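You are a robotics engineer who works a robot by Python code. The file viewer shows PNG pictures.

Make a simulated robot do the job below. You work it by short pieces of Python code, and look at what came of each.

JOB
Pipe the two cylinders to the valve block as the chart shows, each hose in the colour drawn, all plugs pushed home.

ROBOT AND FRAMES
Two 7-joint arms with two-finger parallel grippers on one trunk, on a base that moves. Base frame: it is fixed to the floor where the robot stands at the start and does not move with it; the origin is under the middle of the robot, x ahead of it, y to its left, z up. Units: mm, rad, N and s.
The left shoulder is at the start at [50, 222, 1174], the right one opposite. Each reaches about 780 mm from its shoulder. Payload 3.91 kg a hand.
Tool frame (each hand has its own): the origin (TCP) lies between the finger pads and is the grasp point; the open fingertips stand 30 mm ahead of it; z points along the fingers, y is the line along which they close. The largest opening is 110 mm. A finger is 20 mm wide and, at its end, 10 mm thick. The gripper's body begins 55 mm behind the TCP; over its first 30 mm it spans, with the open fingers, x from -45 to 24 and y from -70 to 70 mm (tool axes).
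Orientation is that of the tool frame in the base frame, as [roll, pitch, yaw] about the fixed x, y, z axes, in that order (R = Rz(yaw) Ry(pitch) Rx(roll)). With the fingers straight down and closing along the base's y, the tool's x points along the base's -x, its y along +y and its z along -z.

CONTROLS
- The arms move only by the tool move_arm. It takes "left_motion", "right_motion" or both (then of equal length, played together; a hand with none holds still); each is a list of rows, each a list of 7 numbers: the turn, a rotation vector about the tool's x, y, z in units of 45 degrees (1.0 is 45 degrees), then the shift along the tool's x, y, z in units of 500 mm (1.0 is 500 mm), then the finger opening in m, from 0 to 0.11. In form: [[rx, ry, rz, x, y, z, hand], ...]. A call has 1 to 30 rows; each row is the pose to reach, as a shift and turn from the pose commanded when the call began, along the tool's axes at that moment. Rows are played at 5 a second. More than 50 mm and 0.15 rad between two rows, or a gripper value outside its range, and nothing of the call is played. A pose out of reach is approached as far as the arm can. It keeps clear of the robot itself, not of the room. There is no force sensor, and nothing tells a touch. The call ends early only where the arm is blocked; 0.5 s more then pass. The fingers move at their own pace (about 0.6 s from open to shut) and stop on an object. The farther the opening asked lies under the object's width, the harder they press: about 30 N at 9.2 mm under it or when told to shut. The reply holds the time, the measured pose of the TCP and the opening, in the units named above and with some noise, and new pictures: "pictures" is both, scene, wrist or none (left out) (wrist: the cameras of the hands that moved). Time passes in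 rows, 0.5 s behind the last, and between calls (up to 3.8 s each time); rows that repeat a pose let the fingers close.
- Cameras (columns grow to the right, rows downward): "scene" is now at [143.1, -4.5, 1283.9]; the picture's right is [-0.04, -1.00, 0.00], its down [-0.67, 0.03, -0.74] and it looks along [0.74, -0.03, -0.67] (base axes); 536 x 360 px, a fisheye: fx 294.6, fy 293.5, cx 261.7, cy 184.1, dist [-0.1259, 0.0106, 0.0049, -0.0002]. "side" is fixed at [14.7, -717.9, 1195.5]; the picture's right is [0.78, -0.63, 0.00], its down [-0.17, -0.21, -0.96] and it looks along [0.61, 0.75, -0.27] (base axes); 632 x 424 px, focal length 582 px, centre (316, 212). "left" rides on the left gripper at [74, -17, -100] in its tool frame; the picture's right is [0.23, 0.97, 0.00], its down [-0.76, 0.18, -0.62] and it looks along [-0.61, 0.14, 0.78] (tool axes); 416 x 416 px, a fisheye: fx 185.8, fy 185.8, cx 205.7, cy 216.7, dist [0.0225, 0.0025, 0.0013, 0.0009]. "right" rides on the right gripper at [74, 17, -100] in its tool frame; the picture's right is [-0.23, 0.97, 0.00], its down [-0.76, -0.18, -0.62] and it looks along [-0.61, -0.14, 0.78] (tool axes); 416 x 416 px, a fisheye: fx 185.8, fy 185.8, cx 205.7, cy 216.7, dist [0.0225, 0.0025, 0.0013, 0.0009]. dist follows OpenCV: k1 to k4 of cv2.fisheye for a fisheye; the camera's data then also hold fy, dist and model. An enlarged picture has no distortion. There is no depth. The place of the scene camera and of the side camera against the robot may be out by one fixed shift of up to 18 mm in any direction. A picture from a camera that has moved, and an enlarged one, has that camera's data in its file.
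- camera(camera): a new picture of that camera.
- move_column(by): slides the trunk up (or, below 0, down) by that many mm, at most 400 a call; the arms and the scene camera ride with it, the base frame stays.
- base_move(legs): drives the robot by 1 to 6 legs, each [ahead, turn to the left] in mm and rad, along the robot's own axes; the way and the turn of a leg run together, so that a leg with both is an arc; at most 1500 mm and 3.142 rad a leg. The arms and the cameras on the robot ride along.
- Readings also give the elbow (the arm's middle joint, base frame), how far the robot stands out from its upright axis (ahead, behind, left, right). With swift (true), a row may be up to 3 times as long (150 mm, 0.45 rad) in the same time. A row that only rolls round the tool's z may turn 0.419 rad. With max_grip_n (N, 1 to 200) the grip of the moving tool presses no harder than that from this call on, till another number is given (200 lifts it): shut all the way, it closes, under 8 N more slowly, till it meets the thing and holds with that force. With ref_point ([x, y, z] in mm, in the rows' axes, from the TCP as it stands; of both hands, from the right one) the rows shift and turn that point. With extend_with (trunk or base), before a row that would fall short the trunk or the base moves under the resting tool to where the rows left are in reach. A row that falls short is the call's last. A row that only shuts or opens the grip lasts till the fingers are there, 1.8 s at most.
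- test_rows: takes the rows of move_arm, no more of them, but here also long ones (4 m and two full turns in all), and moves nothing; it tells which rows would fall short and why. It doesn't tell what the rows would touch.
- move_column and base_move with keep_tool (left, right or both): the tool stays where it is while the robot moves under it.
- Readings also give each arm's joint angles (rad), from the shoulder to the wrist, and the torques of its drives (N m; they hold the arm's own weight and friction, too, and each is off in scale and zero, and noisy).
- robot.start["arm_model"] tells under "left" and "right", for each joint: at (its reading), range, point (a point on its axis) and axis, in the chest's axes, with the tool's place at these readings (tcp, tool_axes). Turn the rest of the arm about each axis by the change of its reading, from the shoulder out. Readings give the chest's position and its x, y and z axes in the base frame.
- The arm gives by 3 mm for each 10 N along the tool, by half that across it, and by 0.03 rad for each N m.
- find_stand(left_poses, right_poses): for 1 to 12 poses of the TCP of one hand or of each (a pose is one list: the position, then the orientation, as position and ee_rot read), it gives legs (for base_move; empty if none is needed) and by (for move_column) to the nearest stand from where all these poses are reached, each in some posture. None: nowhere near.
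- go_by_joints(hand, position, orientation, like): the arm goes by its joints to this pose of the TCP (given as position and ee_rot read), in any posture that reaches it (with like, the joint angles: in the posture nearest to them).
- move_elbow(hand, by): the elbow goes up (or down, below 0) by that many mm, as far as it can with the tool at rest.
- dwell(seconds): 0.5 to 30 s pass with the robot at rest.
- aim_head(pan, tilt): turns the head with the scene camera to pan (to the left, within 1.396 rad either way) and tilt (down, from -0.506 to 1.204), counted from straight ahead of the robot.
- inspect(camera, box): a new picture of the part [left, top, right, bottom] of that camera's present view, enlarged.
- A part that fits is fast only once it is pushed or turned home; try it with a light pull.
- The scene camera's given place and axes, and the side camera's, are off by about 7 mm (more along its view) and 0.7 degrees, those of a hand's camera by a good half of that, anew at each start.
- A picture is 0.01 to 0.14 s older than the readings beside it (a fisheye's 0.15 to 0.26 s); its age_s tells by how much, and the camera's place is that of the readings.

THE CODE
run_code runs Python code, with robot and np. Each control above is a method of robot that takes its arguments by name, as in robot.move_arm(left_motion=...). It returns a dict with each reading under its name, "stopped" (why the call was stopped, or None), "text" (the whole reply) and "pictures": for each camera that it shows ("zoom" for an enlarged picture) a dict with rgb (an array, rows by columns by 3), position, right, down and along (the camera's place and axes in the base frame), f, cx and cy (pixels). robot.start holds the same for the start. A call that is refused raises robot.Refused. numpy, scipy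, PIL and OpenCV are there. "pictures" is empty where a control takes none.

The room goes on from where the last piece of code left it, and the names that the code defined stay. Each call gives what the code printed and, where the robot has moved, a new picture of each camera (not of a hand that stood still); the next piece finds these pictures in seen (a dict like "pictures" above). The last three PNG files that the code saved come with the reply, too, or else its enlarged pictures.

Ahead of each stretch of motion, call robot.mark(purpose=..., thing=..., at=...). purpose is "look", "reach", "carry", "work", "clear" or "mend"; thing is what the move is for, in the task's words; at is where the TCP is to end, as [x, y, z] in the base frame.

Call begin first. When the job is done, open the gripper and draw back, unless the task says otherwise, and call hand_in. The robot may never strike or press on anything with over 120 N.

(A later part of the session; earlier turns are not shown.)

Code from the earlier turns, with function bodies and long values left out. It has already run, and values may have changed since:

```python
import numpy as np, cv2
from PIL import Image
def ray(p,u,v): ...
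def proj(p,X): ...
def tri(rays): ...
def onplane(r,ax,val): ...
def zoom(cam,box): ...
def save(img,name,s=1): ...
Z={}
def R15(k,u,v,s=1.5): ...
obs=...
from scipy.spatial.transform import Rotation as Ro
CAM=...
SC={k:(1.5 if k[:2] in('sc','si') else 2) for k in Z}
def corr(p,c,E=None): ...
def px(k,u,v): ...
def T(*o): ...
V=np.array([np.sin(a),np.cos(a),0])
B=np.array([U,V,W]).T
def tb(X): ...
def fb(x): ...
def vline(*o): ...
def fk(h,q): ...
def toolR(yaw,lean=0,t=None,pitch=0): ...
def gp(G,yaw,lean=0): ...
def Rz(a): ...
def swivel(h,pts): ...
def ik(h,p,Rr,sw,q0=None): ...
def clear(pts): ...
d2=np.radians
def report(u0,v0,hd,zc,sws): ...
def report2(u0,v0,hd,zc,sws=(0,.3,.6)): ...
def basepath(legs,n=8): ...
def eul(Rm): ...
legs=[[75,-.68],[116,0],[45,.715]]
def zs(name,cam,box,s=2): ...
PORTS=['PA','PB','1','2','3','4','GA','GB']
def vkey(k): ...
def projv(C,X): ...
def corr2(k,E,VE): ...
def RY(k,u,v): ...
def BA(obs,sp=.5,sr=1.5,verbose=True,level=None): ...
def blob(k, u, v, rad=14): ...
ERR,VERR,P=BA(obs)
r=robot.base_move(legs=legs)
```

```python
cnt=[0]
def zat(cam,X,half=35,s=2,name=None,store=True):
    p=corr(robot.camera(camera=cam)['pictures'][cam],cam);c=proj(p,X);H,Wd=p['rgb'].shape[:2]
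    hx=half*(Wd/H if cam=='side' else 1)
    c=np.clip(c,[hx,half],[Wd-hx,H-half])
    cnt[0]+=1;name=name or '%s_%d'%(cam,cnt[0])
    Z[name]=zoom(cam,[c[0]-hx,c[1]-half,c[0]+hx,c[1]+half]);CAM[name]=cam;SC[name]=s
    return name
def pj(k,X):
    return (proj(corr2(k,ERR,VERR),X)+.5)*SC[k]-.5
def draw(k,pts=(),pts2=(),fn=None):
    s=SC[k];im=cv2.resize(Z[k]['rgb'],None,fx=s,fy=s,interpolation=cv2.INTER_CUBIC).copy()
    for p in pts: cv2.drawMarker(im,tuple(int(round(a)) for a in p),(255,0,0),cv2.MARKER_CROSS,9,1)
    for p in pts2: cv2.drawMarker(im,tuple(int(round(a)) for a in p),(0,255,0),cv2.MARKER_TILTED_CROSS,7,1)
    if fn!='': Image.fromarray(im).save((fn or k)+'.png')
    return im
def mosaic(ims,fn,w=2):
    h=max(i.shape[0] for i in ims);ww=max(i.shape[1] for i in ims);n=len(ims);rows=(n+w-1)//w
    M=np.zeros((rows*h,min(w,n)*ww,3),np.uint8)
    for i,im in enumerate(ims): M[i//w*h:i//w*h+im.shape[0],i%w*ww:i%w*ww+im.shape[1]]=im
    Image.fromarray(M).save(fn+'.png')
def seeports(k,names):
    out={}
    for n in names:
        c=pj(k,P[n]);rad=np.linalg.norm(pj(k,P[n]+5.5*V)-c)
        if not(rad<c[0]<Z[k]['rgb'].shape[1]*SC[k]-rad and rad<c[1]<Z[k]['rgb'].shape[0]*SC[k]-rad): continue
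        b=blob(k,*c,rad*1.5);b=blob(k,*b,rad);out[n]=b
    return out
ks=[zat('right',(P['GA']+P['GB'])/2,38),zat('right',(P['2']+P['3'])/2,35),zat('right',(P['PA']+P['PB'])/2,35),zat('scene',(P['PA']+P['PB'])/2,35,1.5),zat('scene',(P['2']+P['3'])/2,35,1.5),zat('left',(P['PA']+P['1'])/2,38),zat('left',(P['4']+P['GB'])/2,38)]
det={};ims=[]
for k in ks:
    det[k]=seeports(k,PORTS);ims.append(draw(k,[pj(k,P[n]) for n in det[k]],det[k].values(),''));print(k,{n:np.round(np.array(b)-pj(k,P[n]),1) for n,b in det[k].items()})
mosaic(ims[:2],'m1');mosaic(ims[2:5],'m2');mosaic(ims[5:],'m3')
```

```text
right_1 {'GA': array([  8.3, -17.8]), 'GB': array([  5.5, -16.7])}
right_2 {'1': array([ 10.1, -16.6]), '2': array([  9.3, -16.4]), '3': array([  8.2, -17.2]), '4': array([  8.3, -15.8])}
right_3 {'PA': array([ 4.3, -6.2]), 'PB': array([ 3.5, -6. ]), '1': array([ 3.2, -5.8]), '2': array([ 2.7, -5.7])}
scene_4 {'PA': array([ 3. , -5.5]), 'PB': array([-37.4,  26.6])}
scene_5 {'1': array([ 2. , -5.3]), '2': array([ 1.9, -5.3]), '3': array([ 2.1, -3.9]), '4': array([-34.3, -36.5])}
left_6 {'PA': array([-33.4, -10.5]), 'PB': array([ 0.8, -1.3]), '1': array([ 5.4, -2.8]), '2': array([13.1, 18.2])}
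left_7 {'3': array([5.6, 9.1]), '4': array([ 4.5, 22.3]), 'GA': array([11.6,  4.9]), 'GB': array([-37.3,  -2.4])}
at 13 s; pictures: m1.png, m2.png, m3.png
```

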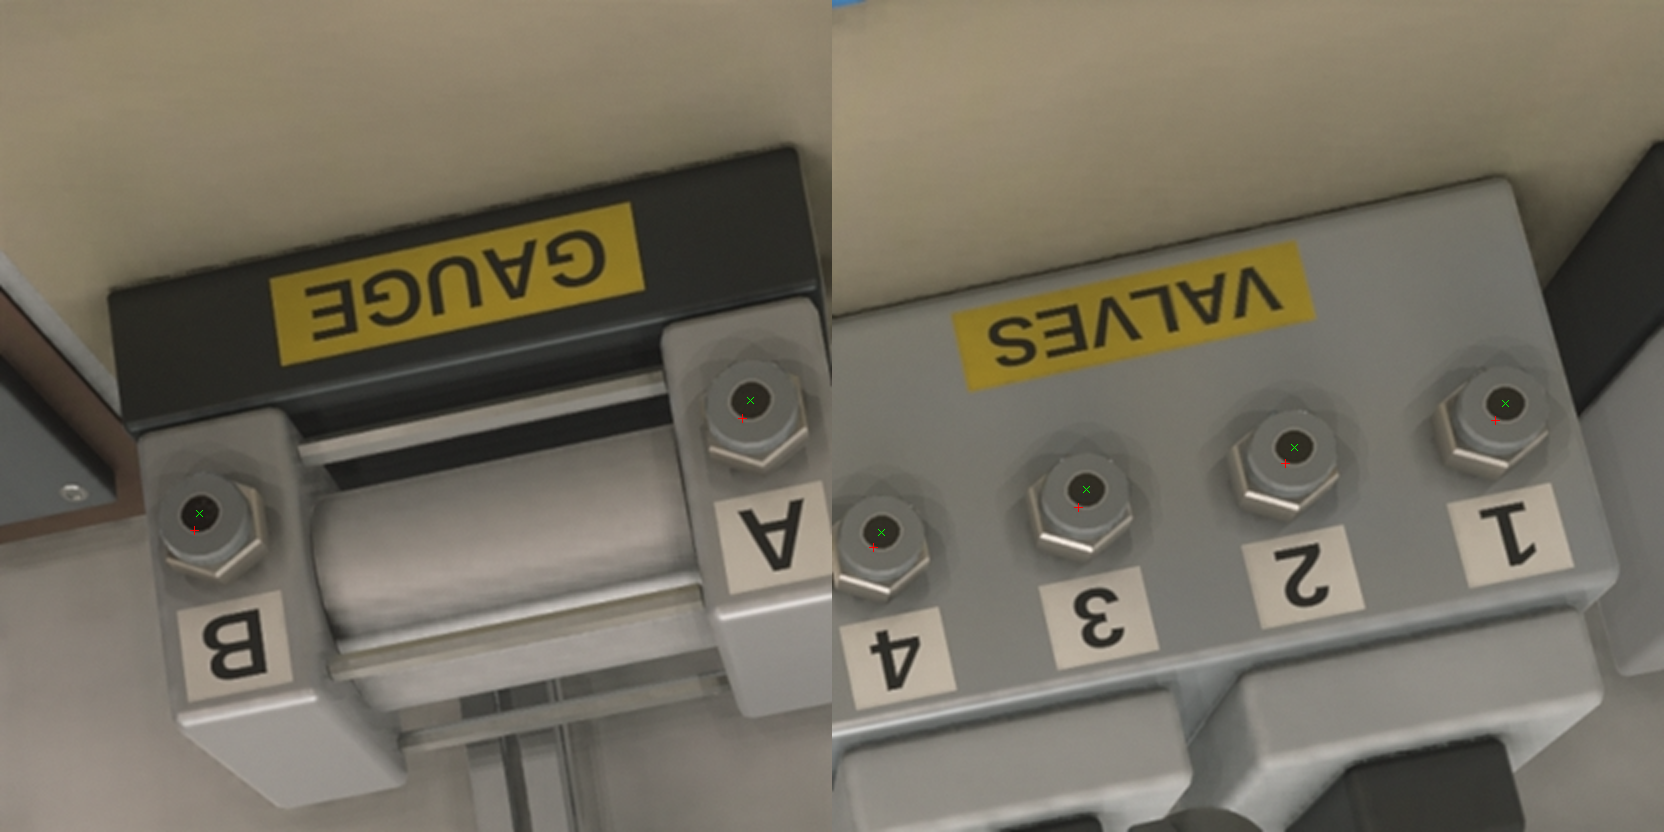

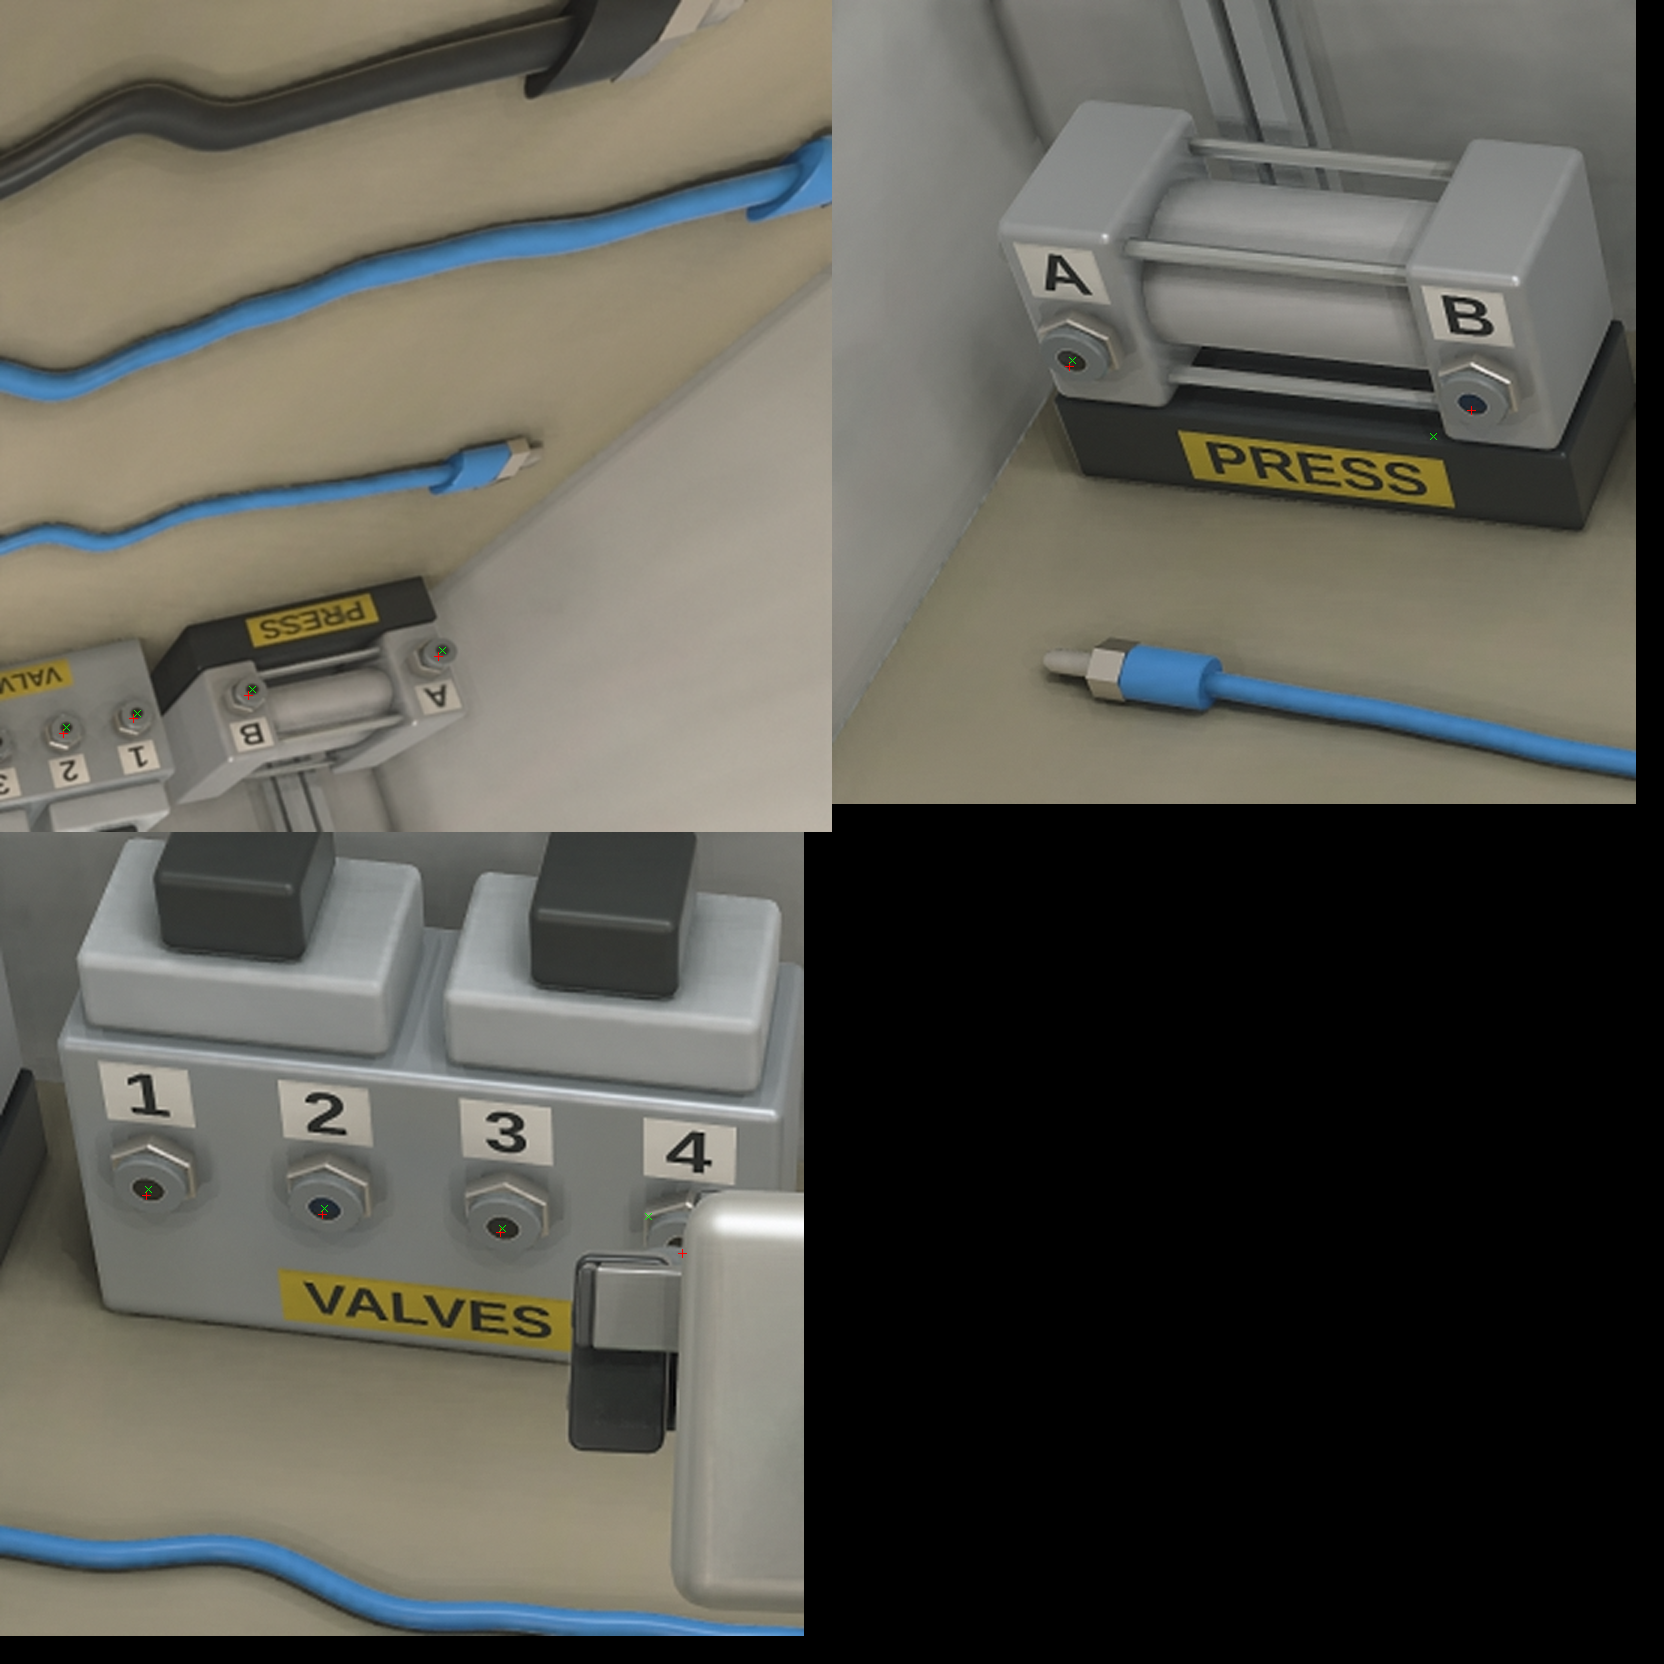

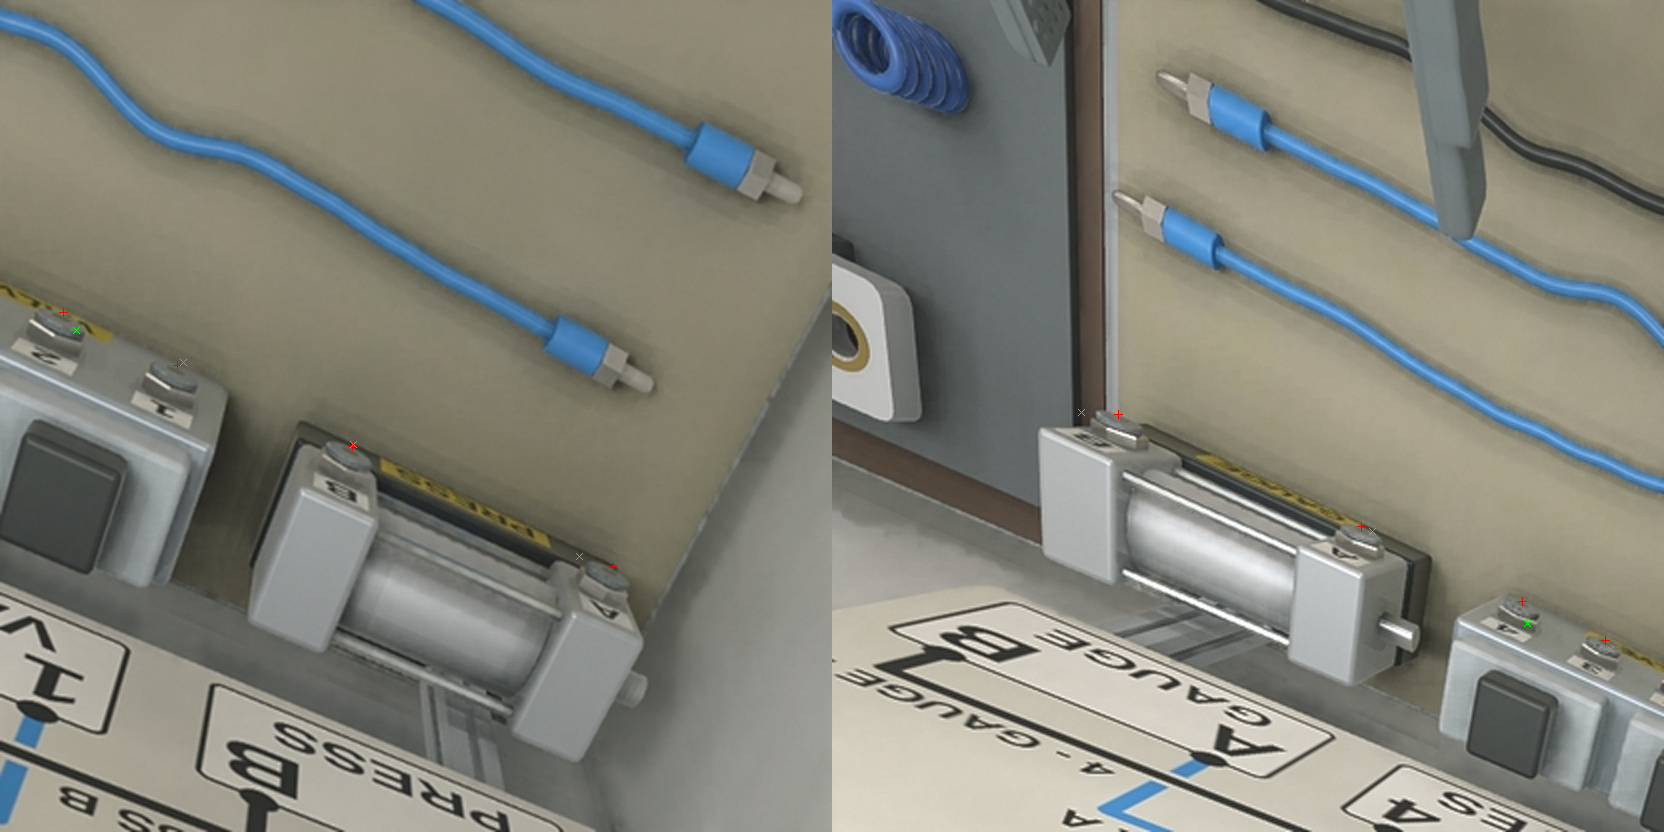

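```python
for k,ns in {'right_1':['GA','GB'],'right_2':['1','2','3','4'],'right_3':['PA','PB'],'scene_4':['PA'],'scene_5':['1','2','3']}.items():
    for n in ns: obs[n].append((k,*det[k][n]))
obs['PB'].append(('scene_4',*blob('scene_4',1473-832,404,20)))
obs['b1L_tip']+=[('scene_4',1043-832,660),('left_6',653,387)];obs['b1L_back']+=[('scene_4',1213-832,684),('left_6',552,332),('right_3',447,475)]
obs['b2L_tip']+=[('left_6',802,198)];obs['b2L_back']+=[('left_6',694,141)]
obs['b2R_tip']+=[('left_7',1158-832,75)];obs['b2R_back']+=[('left_7',1265-832,134)];obs['b1R_tip']+=[('left_7',1114-832,193)];obs['b1R_back']+=[('left_7',1217-832,253)]
obs['Glab_TL']+=[('right_1',644,290)];obs['Glab_BR']+=[('right_1',270,277)];obs['Plab_TL']+=[('scene_4',1179-832,430)];obs['Plab_BR']+=[('scene_4',1454-832,508)]
ERR,VERR,P=BA(obs)
for n in P: print(n,tb(P[n]),T(*obs[n])[1])
```

```text
[[ -3.08   0.46  -5.4    4.84  -1.55 -11.01]
 [  1.88   2.01  -3.94  -5.49  -2.99  -3.71]
 [  0.07   3.85  -2.32   5.74   0.81  -1.98]
 [ -0.23   3.79   7.23   1.23   4.48   7.12]] [-7.53  1.42 -4.06] rms 0.6592145776926371
('left', np.float64(462.2), np.float64(123.4), np.float64(1386.5)) [-0.06  0.34  0.06 -0.33 -0.67  0.12]
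('left', np.float64(660.4), np.float64(31.2), np.float64(1448.0)) [ 0.06 -0.14 -0.11  1.1   0.81 -0.42]
('right', np.float64(246.5), np.float64(-102.5), np.float64(1299.3)) [ 0.13 -0.07  0.52  0.13  0.39  0.96]
('right', np.float64(295.0), np.float64(-42.2), np.float64(1018.6)) [ 0.14 -0.24 -0.61  1.8   1.12  0.24]
('right', np.float64(499.0), np.float64(-141.4), np.float64(1018.8)) [-0.29  0.56  0.17 -1.71 -0.88 -0.37]
('scene', np.float64(143.1), np.float64(-4.5), np.float64(1283.9)) [ 0.02 -0.06 -0.02  0.78  0.29  0.41]
('scene', np.float64(347.4), np.float64(-111.1), np.float64(1345.8)) [-0.08  0.07 -0.01 -0.55 -0.36 -0.83]
PA [778.98 272.65 857.68] [0.3 0.3 0.2 0.4 0.2 0.2]
PB [778.88 171.52 857.72] [0.  0.2 0.4 0.4 0.2]
1 [778.9  108.03 857.64] [0.2 0.1 0.1 0.2 0.4 0.1 0.1]
2 [778.82  68.34 857.69] [0.2 0.2 0.1 0.4 0.4 0.1 0. ]
3 [778.93  28.72 857.66] [0.3 0.2 0.3 0.1 0.1]
4 [778.78 -11.02 857.59] [0.1 0.1 0.2 0. ]
GA [778.89 -84.53 857.71] [0.2 0.1 0.2 0.1 0.1]
GB [ 778.73 -185.89  857.72] [0.8 0.2 0.5 0.5 0.2 0.2]
b1L_back [724.52 225.78 809.27] [0.2 0.3 0.3 0.6 0.4 0.5 0.2 0.5]
b2L_back [655.54 242.87 809.11] [0.1 0.1 0.3 0.2 0.1 0.2]
k1L_back [621.33 131.29 808.84] [0.1 0.6 0.6 0.9 0.2]
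k2L_back [550.41 219.56 809.18] [0.3 0.2 0.4]
b1R_tip [ 708.62 -212.4   809.21] [0.4 0.2 0.3 0.7 0.1 0.5 0.5]
k1R_tip [ 620.63 -308.44  809.68] [0.4 0.2 0.1 0.3]
k2R_tip [ 557.8  -219.32  809.28] [0.3 0.3 0.3 0.5]
b2R_tip [ 664.29 -195.76  808.97] [0.5 0.3 0.2 0.  0.4 0.2]
b1L_tip [725.57 268.33 809.17] [0.4 0.3 0.4 0.6 0.4 0.3]
b2L_tip [654.68 285.25 809.27] [0.5 0.4 0.1 0.2 0.4]
k1L_tip [620.94 173.16 809.17] [0.4 0.4]
k2L_tip [549.71 261.85 809.07] [0.1 0.1]
b1R_back [ 710.58 -170.86  809.06] [0.6 0.2 0.3 0.2 0.3 0.1]
b2R_back [ 663.89 -154.13  808.89] [0.4 0.4 0.4 0.5 0.5]
k1R_back [ 621.04 -266.81  808.66] [0.5 0.3 0.4]
k2R_back [ 557.37 -177.67  808.91] [0.3 0.1 0.3]
screw [ 659.43 -236.28  811.02] [0.2 0.4 0.4 0.3 0.4]
matFR [ 486.94 -213.1   802.46] [0.3 0.4 0.2]
Plab_TL [787.05 256.79 826.42] [0.4 0.3 0.7 0.4 0.3]
Plab_BR [786.88 187.49 808.77] [0.3 0.2 0.2 0.1 0.3]
Glab_TL [ 787.   -100.42  826.6 ] [0.6 0.6 0.3 1.8 1.  0.6]
Glab_BR [ 787.12 -170.47  808.76] [0.6 2.1 0.2 1.1 1. ]
at 13 s; pictures: none, as the robot has not moved
```

```python
from scipy.interpolate import PchipInterpolator
LAST={'r':r}
def meas(h,r=None):
    r=r or LAST['r'];return tb(r[h+'_position']),B.T@Ro.from_euler('xyz',r[h+'_ee_rot']).as_matrix()
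CMD={h:meas(h) for h in('left','right')};GR={'left':.11,'right':.11}
def chest():
    r=LAST['r'];return tb(r['chest position']),B.T@np.array(r['chest axes']).T
def curve(h,wps,vmax,wmax,start=None):
    p0,R0=start or CMD[h];ps=[p0]+[w[0] for w in wps];Rs=[R0]+[w[1] for w in wps]
    rv=[Ro.from_matrix(Rm@R0.T).as_rotvec() for Rm in Rs];s=[0]
    for i in range(1,len(ps)):
        s.append(s[-1]+max(np.linalg.norm(ps[i]-ps[i-1])/vmax,Ro.from_matrix(Rs[i]@Rs[i-1].T).magnitude()/wmax,1e-3))
    f=PchipInterpolator(s,np.c_[ps,rv]) if len(s)>2 else (lambda t:np.r_[ps[0],rv[0]]+(np.r_[ps[1],rv[1]]-np.r_[ps[0],rv[0]])*t/s[1])
    def g(x):
        y=f(x*s[-1]);return y[:3],Ro.from_rotvec(y[3:]).as_matrix()@R0
    return g,s[-1]
def ease(n,a=2.,b=3.):
    t=np.arange(n)+.5;v=np.minimum(1,np.minimum(t/a,(n-t)/b));return np.cumsum(v)/v.sum()
def plan(wp,vmax=36,wmax=.115,nmin=2):
    cs={h:curve(h,w,vmax,wmax) for h,w in wp.items()};n=max(nmin,int(np.ceil(max(c[1] for c in cs.values())+2.2)))
    while True:
        tr={h:[c[0](x) for x in ease(n)] for h,c in cs.items()};ok=True
        for h,t in tr.items():
            for a_,b_ in zip([CMD[h]]+t[:-1],t):
                if np.linalg.norm(a_[0]-b_[0])>48 or Ro.from_matrix(a_[1]@b_[1].T).magnitude()>.145: ok=False
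        if ok: return tr
        n+=1
def rows(h,t,g=None):
    p0,R0=CMD[h];g=GR[h] if g is None else g;g=[g]*len(t) if np.isscalar(g) else g
    return [np.r_[Ro.from_matrix(R0.T@Rm).as_rotvec()/(np.pi/4),R0.T@(p-p0)/500,gi].tolist() for (p,Rm),gi in zip(t,g)]
def status(hs=('left','right')):
    r=LAST['r'];c,Rc=chest();print('t',r['time'],'stopped',r['stopped'],'chest z',c[2].round(1))
    for h in hs:
        p,Rm=meas(h);q=np.array(r[h+'_joint angles']);pts=fk(h,q)[2]
        print(h,p,'dev',p-CMD[h][0],'rot',1000*Ro.from_matrix(Rm@CMD[h][1].T).as_rotvec(),'w',r[h+'_grip_width'],'q',q,'sw %.2f clear %.0f'%(swivel(h,pts),clear(pts@Rc.T+c)),'E',tb(r[h+'_elbow']).round())
def run(tr,g={},quiet=False,**kw):
    n=len(next(iter(tr.values())))
    for i in range(0,n,30):
        a_={h+'_motion':rows(h,t[i:i+30],(g[h] if np.isscalar(g[h]) else g[h][i:i+30]) if h in g else None) for h,t in tr.items()}
        r=robot.move_arm(**a_,**kw);LAST['r']=r
        for h,t in tr.items(): CMD[h]=t[i:i+30][-1];GR[h]=a_[h+'_motion'][-1][6]
        head=r['text'].split('time:')[0].strip()
        if r['stopped'] or head: print('!!',r['stopped'],head)
        if r['stopped']: break
    if not quiet: status(tuple(tr))
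    return r
def test(tr):
    print(len(next(iter(tr.values()))),'rows:',robot.test_rows(**{h+'_motion':rows(h,t[:30]) for h,t in tr.items()})['text'])
def check(h,t,sws=(0,.3,.6),step=3):
    c,Rc=chest()
    for sw in sws:
        s='';q=None
        for p,Rm in t[::-1][::step][::-1]:
            q,e,m=ik(h,Rc.T@(p-c),Rc.T@Rm,sw,q);s+=' %.2f/%.0f'%(m,clear(fk(h,q)[2]@Rc.T+c)) if e<1 else ' X'
        print(h,'sw',sw,s)
def plugpose(n):
    b,t=tb(P[n+'_back']),tb(P[n+'_tip']);d=(t-b);d[2]=0;d/=np.linalg.norm(d);m=(b+t)/2
    return m-d*11.5,np.arctan2(d[1],d[0])
status()
G,yw=plugpose('b1R');print(G,np.degrees(yw))
preR=gp(G+[-12,0,60],yw,d2(12));print(preR)
trR=plan({'right':[preR]});check('right',trR['right']);test(trR)
c,Rc=chest();tgt=gp([700,110,950],d2(55),d2(-5));tgt=(tgt[0],toolR(d2(55),d2(-8),d2(18)));print(tgt)
q0=np.array(r['left_joint angles'])
for sw in(0,.8):
    q1,e,m=ik('left',Rc.T@(tgt[0]-c),Rc.T@tgt[1],sw);print('sw',sw,q1,e,m)
    for s in np.linspace(0,1,9):
        p,Rm,pts,_=fk('left',q0+(q1-q0)*s);print('  tip',(Rc@(p+30*Rm[:,2])+c).round(),'wrist',(Rc@pts[5]+c).round(),'elbow',(Rc@pts[3]+c).round(),round(clear(pts@Rc.T+c)))
```

```text
t 13.2 stopped None chest z 1235.9
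left [ 721.12  142.63 1349.3 ] dev [0. 0. 0.] rot [0. 0. 0.] w 110.1 q [ 2.2   0.08 -1.89  0.48  2.1  -2.01  0.42] sw 1.98 clear 125 E [ 466.  186. 1407.]
right [ 637.43  -85.73 1000.7 ] dev [0. 0. 0.] rot [0. 0. 0.] w 110.1 q [ 0.39  0.21 -0.85  2.2  -0.21 -1.83  0.88] sw 0.46 clear 157 E [ 437. -322.  968.]
[ 710.14 -180.14  809.13] -92.71091929749133
(array([ 693.06, -173.93,  894.39]), array([[ 0.09,  0.98,  0.19],
       [ 0.97, -0.05, -0.23],
       [-0.22,  0.21, -0.95]]))
right sw 0  0.29/212 0.23/212 0.16/212 0.11/212 0.07/212 0.07/211
right sw 0.3  0.17/182 0.11/186 0.06/188 0.03/188 0.02/186 0.03/184
right sw 0.6  0.11/142 0.06/145 0.02/147 0.01/146 0.03/142 0.05/140
18 rows: every row is in reach
(array([694.74, 106.41, 975.72]), array([[-0.51, -0.81,  0.29],
       [-0.8 ,  0.57,  0.18],
       [-0.31, -0.14, -0.94]]))
sw 0 [ 0.54 -0.18 -0.29  1.66 -0.24 -1.95  1.02] 1.510267941475314e-13 0.05569973221679447
  tip [ 721.  142. 1319.] wrist [ 721.  143. 1539.] elbow [ 468.  188. 1407.] 125
  tip [ 734.  116. 1227.] wrist [ 755.   85. 1444.] elbow [ 498.  183. 1357.] 111
  tip [ 739.   83. 1152.] wrist [ 759.   32. 1365.] elbow [ 517.  176. 1302.] 108
  tip [ 739.   47. 1094.] wrist [ 745.   -8. 1307.] elbow [ 525.  168. 1244.] 113
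  tip [ 739.   13. 1054.] wrist [ 723.  -31. 1269.] elbow [ 522.  159. 1186.] 119
  tip [ 741.   -5. 1029.] wrist [ 701.  -33. 1243.] elbow [ 508.  149. 1131.] 125
  tip [ 742.    2. 1009.] wrist [ 683.  -13. 1221.] elbow [ 482.  138. 1079.] 133
  tip [734.  42. 985.] wrist [ 665.   24. 1193.] elbow [ 447.  125. 1033.] 143
  tip [703. 112. 947.] wrist [ 640.   73. 1155.] elbow [403. 112. 995.] 158
sw 0.8 [ 0.85  0.31 -0.87  1.66  0.52 -1.87  1.65] 2.126599448396187e-13 0.14052628844759618
  tip [ 721.  142. 1319.] wrist [ 721.  143. 1539.] elbow [ 468.  188. 1407.] 125
  tip [ 730.  141. 1238.] wrist [ 753.  121. 1456.] elbow [ 490.  200. 1366.] 103
  tip [ 732.  135. 1166.] wrist [ 765.   98. 1381.] elbow [ 506.  211. 1321.] 86
  tip [ 730.  127. 1104.] wrist [ 761.   78. 1316.] elbow [ 513.  220. 1274.] 78
  tip [ 725.  116. 1052.] wrist [ 746.   62. 1265.] elbow [ 513.  229. 1227.] 72
  tip [ 720.  105. 1011.] wrist [ 724.   54. 1225.] elbow [ 505.  237. 1180.] 65
  tip [715.  99. 980.] wrist [ 698.   53. 1195.] elbow [ 490.  243. 1135.] 55
  tip [710. 100. 959.] wrist [ 670.   59. 1172.] elbow [ 467.  249. 1093.] 45
  tip [703. 112. 947.] wrist [ 640.   73. 1155.] elbow [ 438.  253. 1056.] 30
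at 13 s; pictures: scene, side
```

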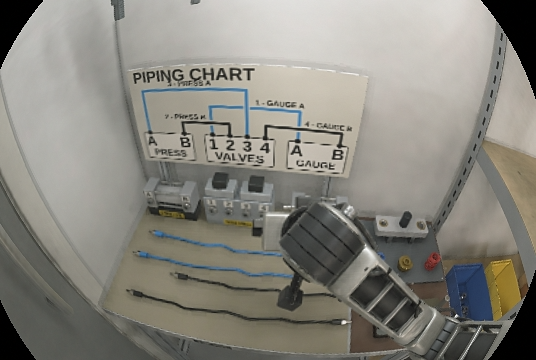

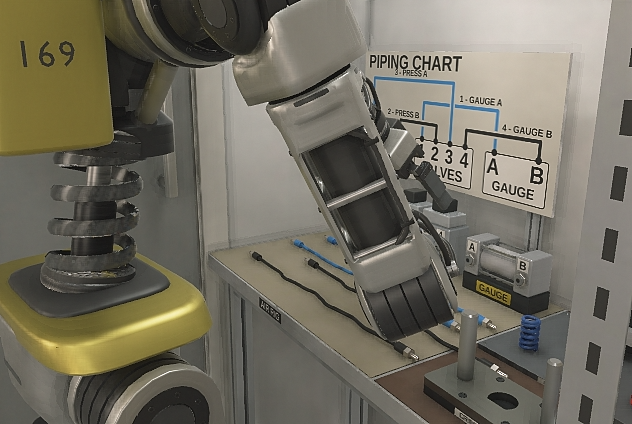

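```python
TILT=d2(8);LG=27
G,yw=plugpose('b1R')
preR=gp(G+[-10,0,42],yw,d2(14))
trR=plan({'right':[preR],'left':[CMD['left']]});check('right',trR['right'])
n=len(trR['right'])
def mark(p,thing,X): robot.mark(purpose=p,thing=thing,at=[float(x) for x in fb(X).round(1)])
mark('reach','right plug of the first blue hose',preR[0])
gl=[.03]*n
r=run(trR,{'right':.03,'left':.03})
```

```text
right sw 0  0.30/212 0.25/212 0.21/212 0.18/212 0.17/211 0.17/210
right sw 0.3  0.19/180 0.15/180 0.12/180 0.11/178 0.13/174 0.14/171
right sw 0.6  0.13/140 0.10/139 0.09/137 0.11/133 0.15/128 0.18/125
t 17.2 stopped None chest z 1235.4
right [ 694.82 -173.94  876.4 ] dev [ 0.96  2.14 -0.68] rot [-2.77 -2.7   1.33] w 29.5 q [ 0.29 -0.09 -0.22  1.7  -0.27 -1.83  1.95] sw -0.02 clear 211 E [ 402. -249.  954.]
left [ 721.08  142.93 1349.4 ] dev [-0.04  0.3   0.1 ] rot [0. 0. 0.] w 30.0 q [ 2.2   0.08 -1.89  0.48  2.09 -2.01  0.42] sw 1.98 clear 125 E [ 469.  187. 1408.]
at 17 s; pictures: scene, right, left, side
```

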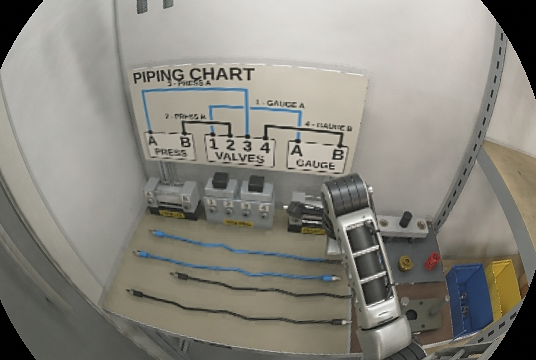

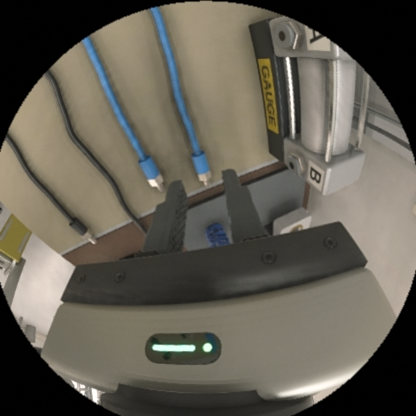

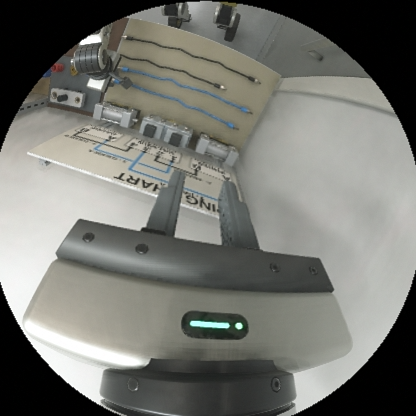

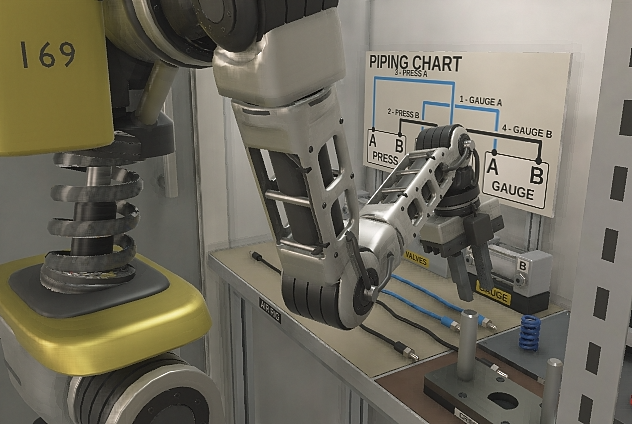

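```python
c,Rc=chest();Rm=toolR(d2(15),0,d2(29));tgt=(np.array([645,25,1140])+190*Rm[:,2],Rm);print(tgt[0])
q0=np.array(r['left_joint angles'])
for sw in(0.1,.8):
    q1,e,m=ik('left',Rc.T@(tgt[0]-c),Rc.T@tgt[1],sw);print('sw',sw,q1,e,m)
    for s in np.linspace(0,1,9):
        p,Rm,pts,_=fk('left',q0+(q1-q0)*s);print('  tip',(Rc@(p+30*Rm[:,2])+c).round(),'wrist',(Rc@pts[5]+c).round(),'elbow',(Rc@pts[3]+c).round(),round(clear(pts@Rc.T+c)),'body umax',max((Rc@(p+Rm@np.array([x,y,-100]))+c)[0] for x in(-45,24) for y in(-80,80)).round())
```

```text
[733.98  48.84 973.82]
sw 0.1 [ 0.57 -0.17 -0.44  1.57 -0.17 -1.72  0.51] 2.903930196608692e-13 0.22670202441698542
  tip [ 721.  143. 1319.] wrist [ 720.  143. 1539.] elbow [ 468.  188. 1407.] 125 body umax 779.0
  tip [ 741.  119. 1227.] wrist [ 757.   89. 1444.] elbow [ 498.  182. 1357.] 111 body umax 798.0
  tip [ 750.   86. 1147.] wrist [ 764.   38. 1361.] elbow [ 517.  176. 1302.] 108 body umax 811.0
  tip [ 754.   48. 1083.] wrist [ 751.   -4. 1297.] elbow [ 525.  168. 1246.] 114 body umax 814.0
  tip [ 755.    9. 1037.] wrist [ 729.  -32. 1251.] elbow [ 523.  159. 1188.] 119 body umax 805.0
  tip [ 757.  -21. 1008.] wrist [ 706.  -43. 1220.] elbow [ 509.  149. 1133.] 125 body umax 789.0
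  tip [760. -28. 990.] wrist [ 685.  -36. 1196.] elbow [ 484.  137. 1082.] 133 body umax 770.0
  tip [761.  -5. 973.] wrist [ 666.  -12. 1171.] elbow [ 450.  124. 1037.] 143 body umax 747.0
  tip [748.  53. 948.] wrist [ 645.   25. 1140.] elbow [408. 111. 999.] 158 body umax 746.0
sw 0.8 [ 0.88  0.2  -0.96  1.57  0.39 -1.66  1.01] 2.509963538415875e-13 0.3428266862792979
  tip [ 721.  143. 1319.] wrist [ 720.  143. 1539.] elbow [ 468.  188. 1407.] 125 body umax 779.0
  tip [ 738.  141. 1238.] wrist [ 753.  116. 1457.] elbow [ 491.  195. 1366.] 106 body umax 804.0
  tip [ 747.  133. 1165.] wrist [ 766.   89. 1380.] elbow [ 507.  202. 1322.] 92 body umax 812.0
  tip [ 751.  120. 1100.] wrist [ 763.   64. 1313.] elbow [ 516.  208. 1276.] 86 body umax 809.0
  tip [ 753.  102. 1046.] wrist [ 749.   42. 1258.] elbow [ 518.  213. 1229.] 83 body umax 800.0
  tip [ 753.   82. 1003.] wrist [ 727.   27. 1215.] elbow [ 512.  217. 1182.] 80 body umax 787.0
  tip [752.  64. 973.] wrist [ 701.   18. 1182.] elbow [ 499.  219. 1137.] 75 body umax 773.0
  tip [750.  52. 955.] wrist [ 673.   18. 1158.] elbow [ 479.  221. 1094.] 69 body umax 759.0
  tip [748.  53. 948.] wrist [ 645.   25. 1140.] elbow [ 452.  222. 1055.] 61 body umax 746.0
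at 17 s; pictures: none, as the robot has not moved
```

```python
Rm=toolR(d2(15),0,d2(29));tgt=(np.array([645,12,1140])+190*Rm[:,2],Rm)
q1,e,m=ik('left',Rc.T@(tgt[0]-c),Rc.T@tgt[1],0.05);print(q1,m)
mark('reach','left plug of the first blue hose',tgt[0])
try:
    r=robot.go_by_joints(hand='left',position=fb(tgt[0]).tolist(),orientation=eul(B@tgt[1]),like=q1.tolist());LAST['r']=r;CMD['left']=tgt;print(r['text'][:200]);status()
except robot.Refused as ex: print('refused',ex)
```

```text
[ 0.56 -0.23 -0.43  1.55 -0.22 -1.71  0.5 ] 0.1755303847467833
time: 20.9
left_position: [733.3, -56.8, 973.7]
left_ee_rot: [-3.141, 0.505, -3.009]
left_grip_width: 30.0
left_joint angles: [0.553, -0.234, -0.424, 1.55, -0.232, -1.707, 0.49]
left_joint torques: [1
t 20.9 stopped None chest z 1235.7
left [734.64  35.38 973.7 ] dev [ 0.67 -0.46 -0.12] rot [-0.8   0.97 -4.07] w 30.0 q [ 0.55 -0.23 -0.42  1.55 -0.23 -1.71  0.49] sw 0.04 clear 172 E [408.  93. 999.]
right [ 694.47 -174.39  876.2 ] dev [ 0.61  1.69 -0.88] rot [-2.77 -2.7   2.33] w 29.5 q [ 0.29 -0.09 -0.22  1.7  -0.27 -1.83  1.95] sw -0.02 clear 211 E [ 400. -248.  959.]
at 21 s; pictures: scene, left, side
```

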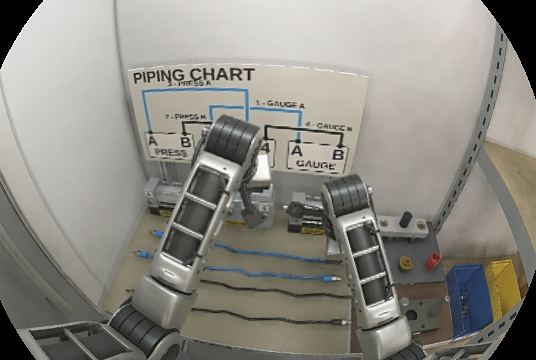

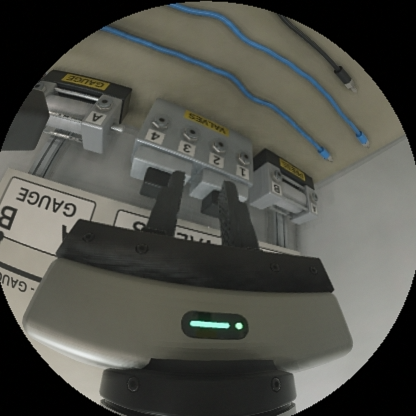

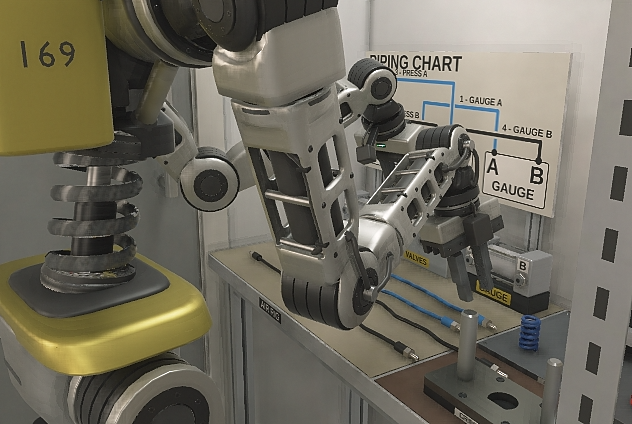

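```python
r=robot.dwell(seconds=.5);LAST['r']=r;status()
def pm(n): return (P[n+'_tip']+P[n+'_back'])/2
ks=[zat('right',(pm('b1R')+pm('b2R'))/2,42),zat('right',P['GB'],35),zat('right',P['GA'],30),zat('left',(P['2']+P['3'])/2,55),zat('left',(P['PB']+P['PA'])/2,38),zat('left',P['GA'],35),zat('left',(pm('b1L')+pm('b2L'))/2,35)]
ims=[]
for k in ks:
    det[k]=seeports(k,PORTS);ims.append(draw(k,[pj(k,P[n]) for n in P],det[k].values(),''));print(k,{n:np.round(np.array(b)-pj(k,P[n]),1) for n,b in det[k].items()})
mosaic(ims[:3],'m1');mosaic(ims[3:],'m2')
```

```text
t 21.4 stopped None chest z 1235.8
left [734.98  35.93 973.4 ] dev [ 1.    0.09 -0.42] rot [ 1.05  1.47 -3.01] w 30.0 q [ 0.55 -0.23 -0.42  1.55 -0.23 -1.71  0.49] sw 0.04 clear 172 E [408.  93. 999.]
right [ 694.63 -174.07  876.4 ] dev [ 0.77  2.01 -0.68] rot [-2.77 -2.7   2.33] w 29.5 q [ 0.29 -0.09 -0.22  1.7  -0.27 -1.83  1.95] sw -0.02 clear 211 E [ 400. -248.  959.]
right_8 {}
right_9 {'GB': array([-58.1,  38.4])}
right_10 {'GA': array([-112.5,   38.2])}
left_11 {'1': array([-6. , -7.8]), '2': array([-5. , -7.9]), '3': array([-3.6, -8.6]), '4': array([-2.4, -8. ])}
left_12 {'PA': array([-11.8,  -9.6]), 'PB': array([ 24.5, -24.7])}
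left_13 {'GA': array([ 1.5, -8.6])}
left_14 {'PA': array([-7.9, -6.3])}
at 21 s; pictures: scene, side, m1.png, m2.png
```

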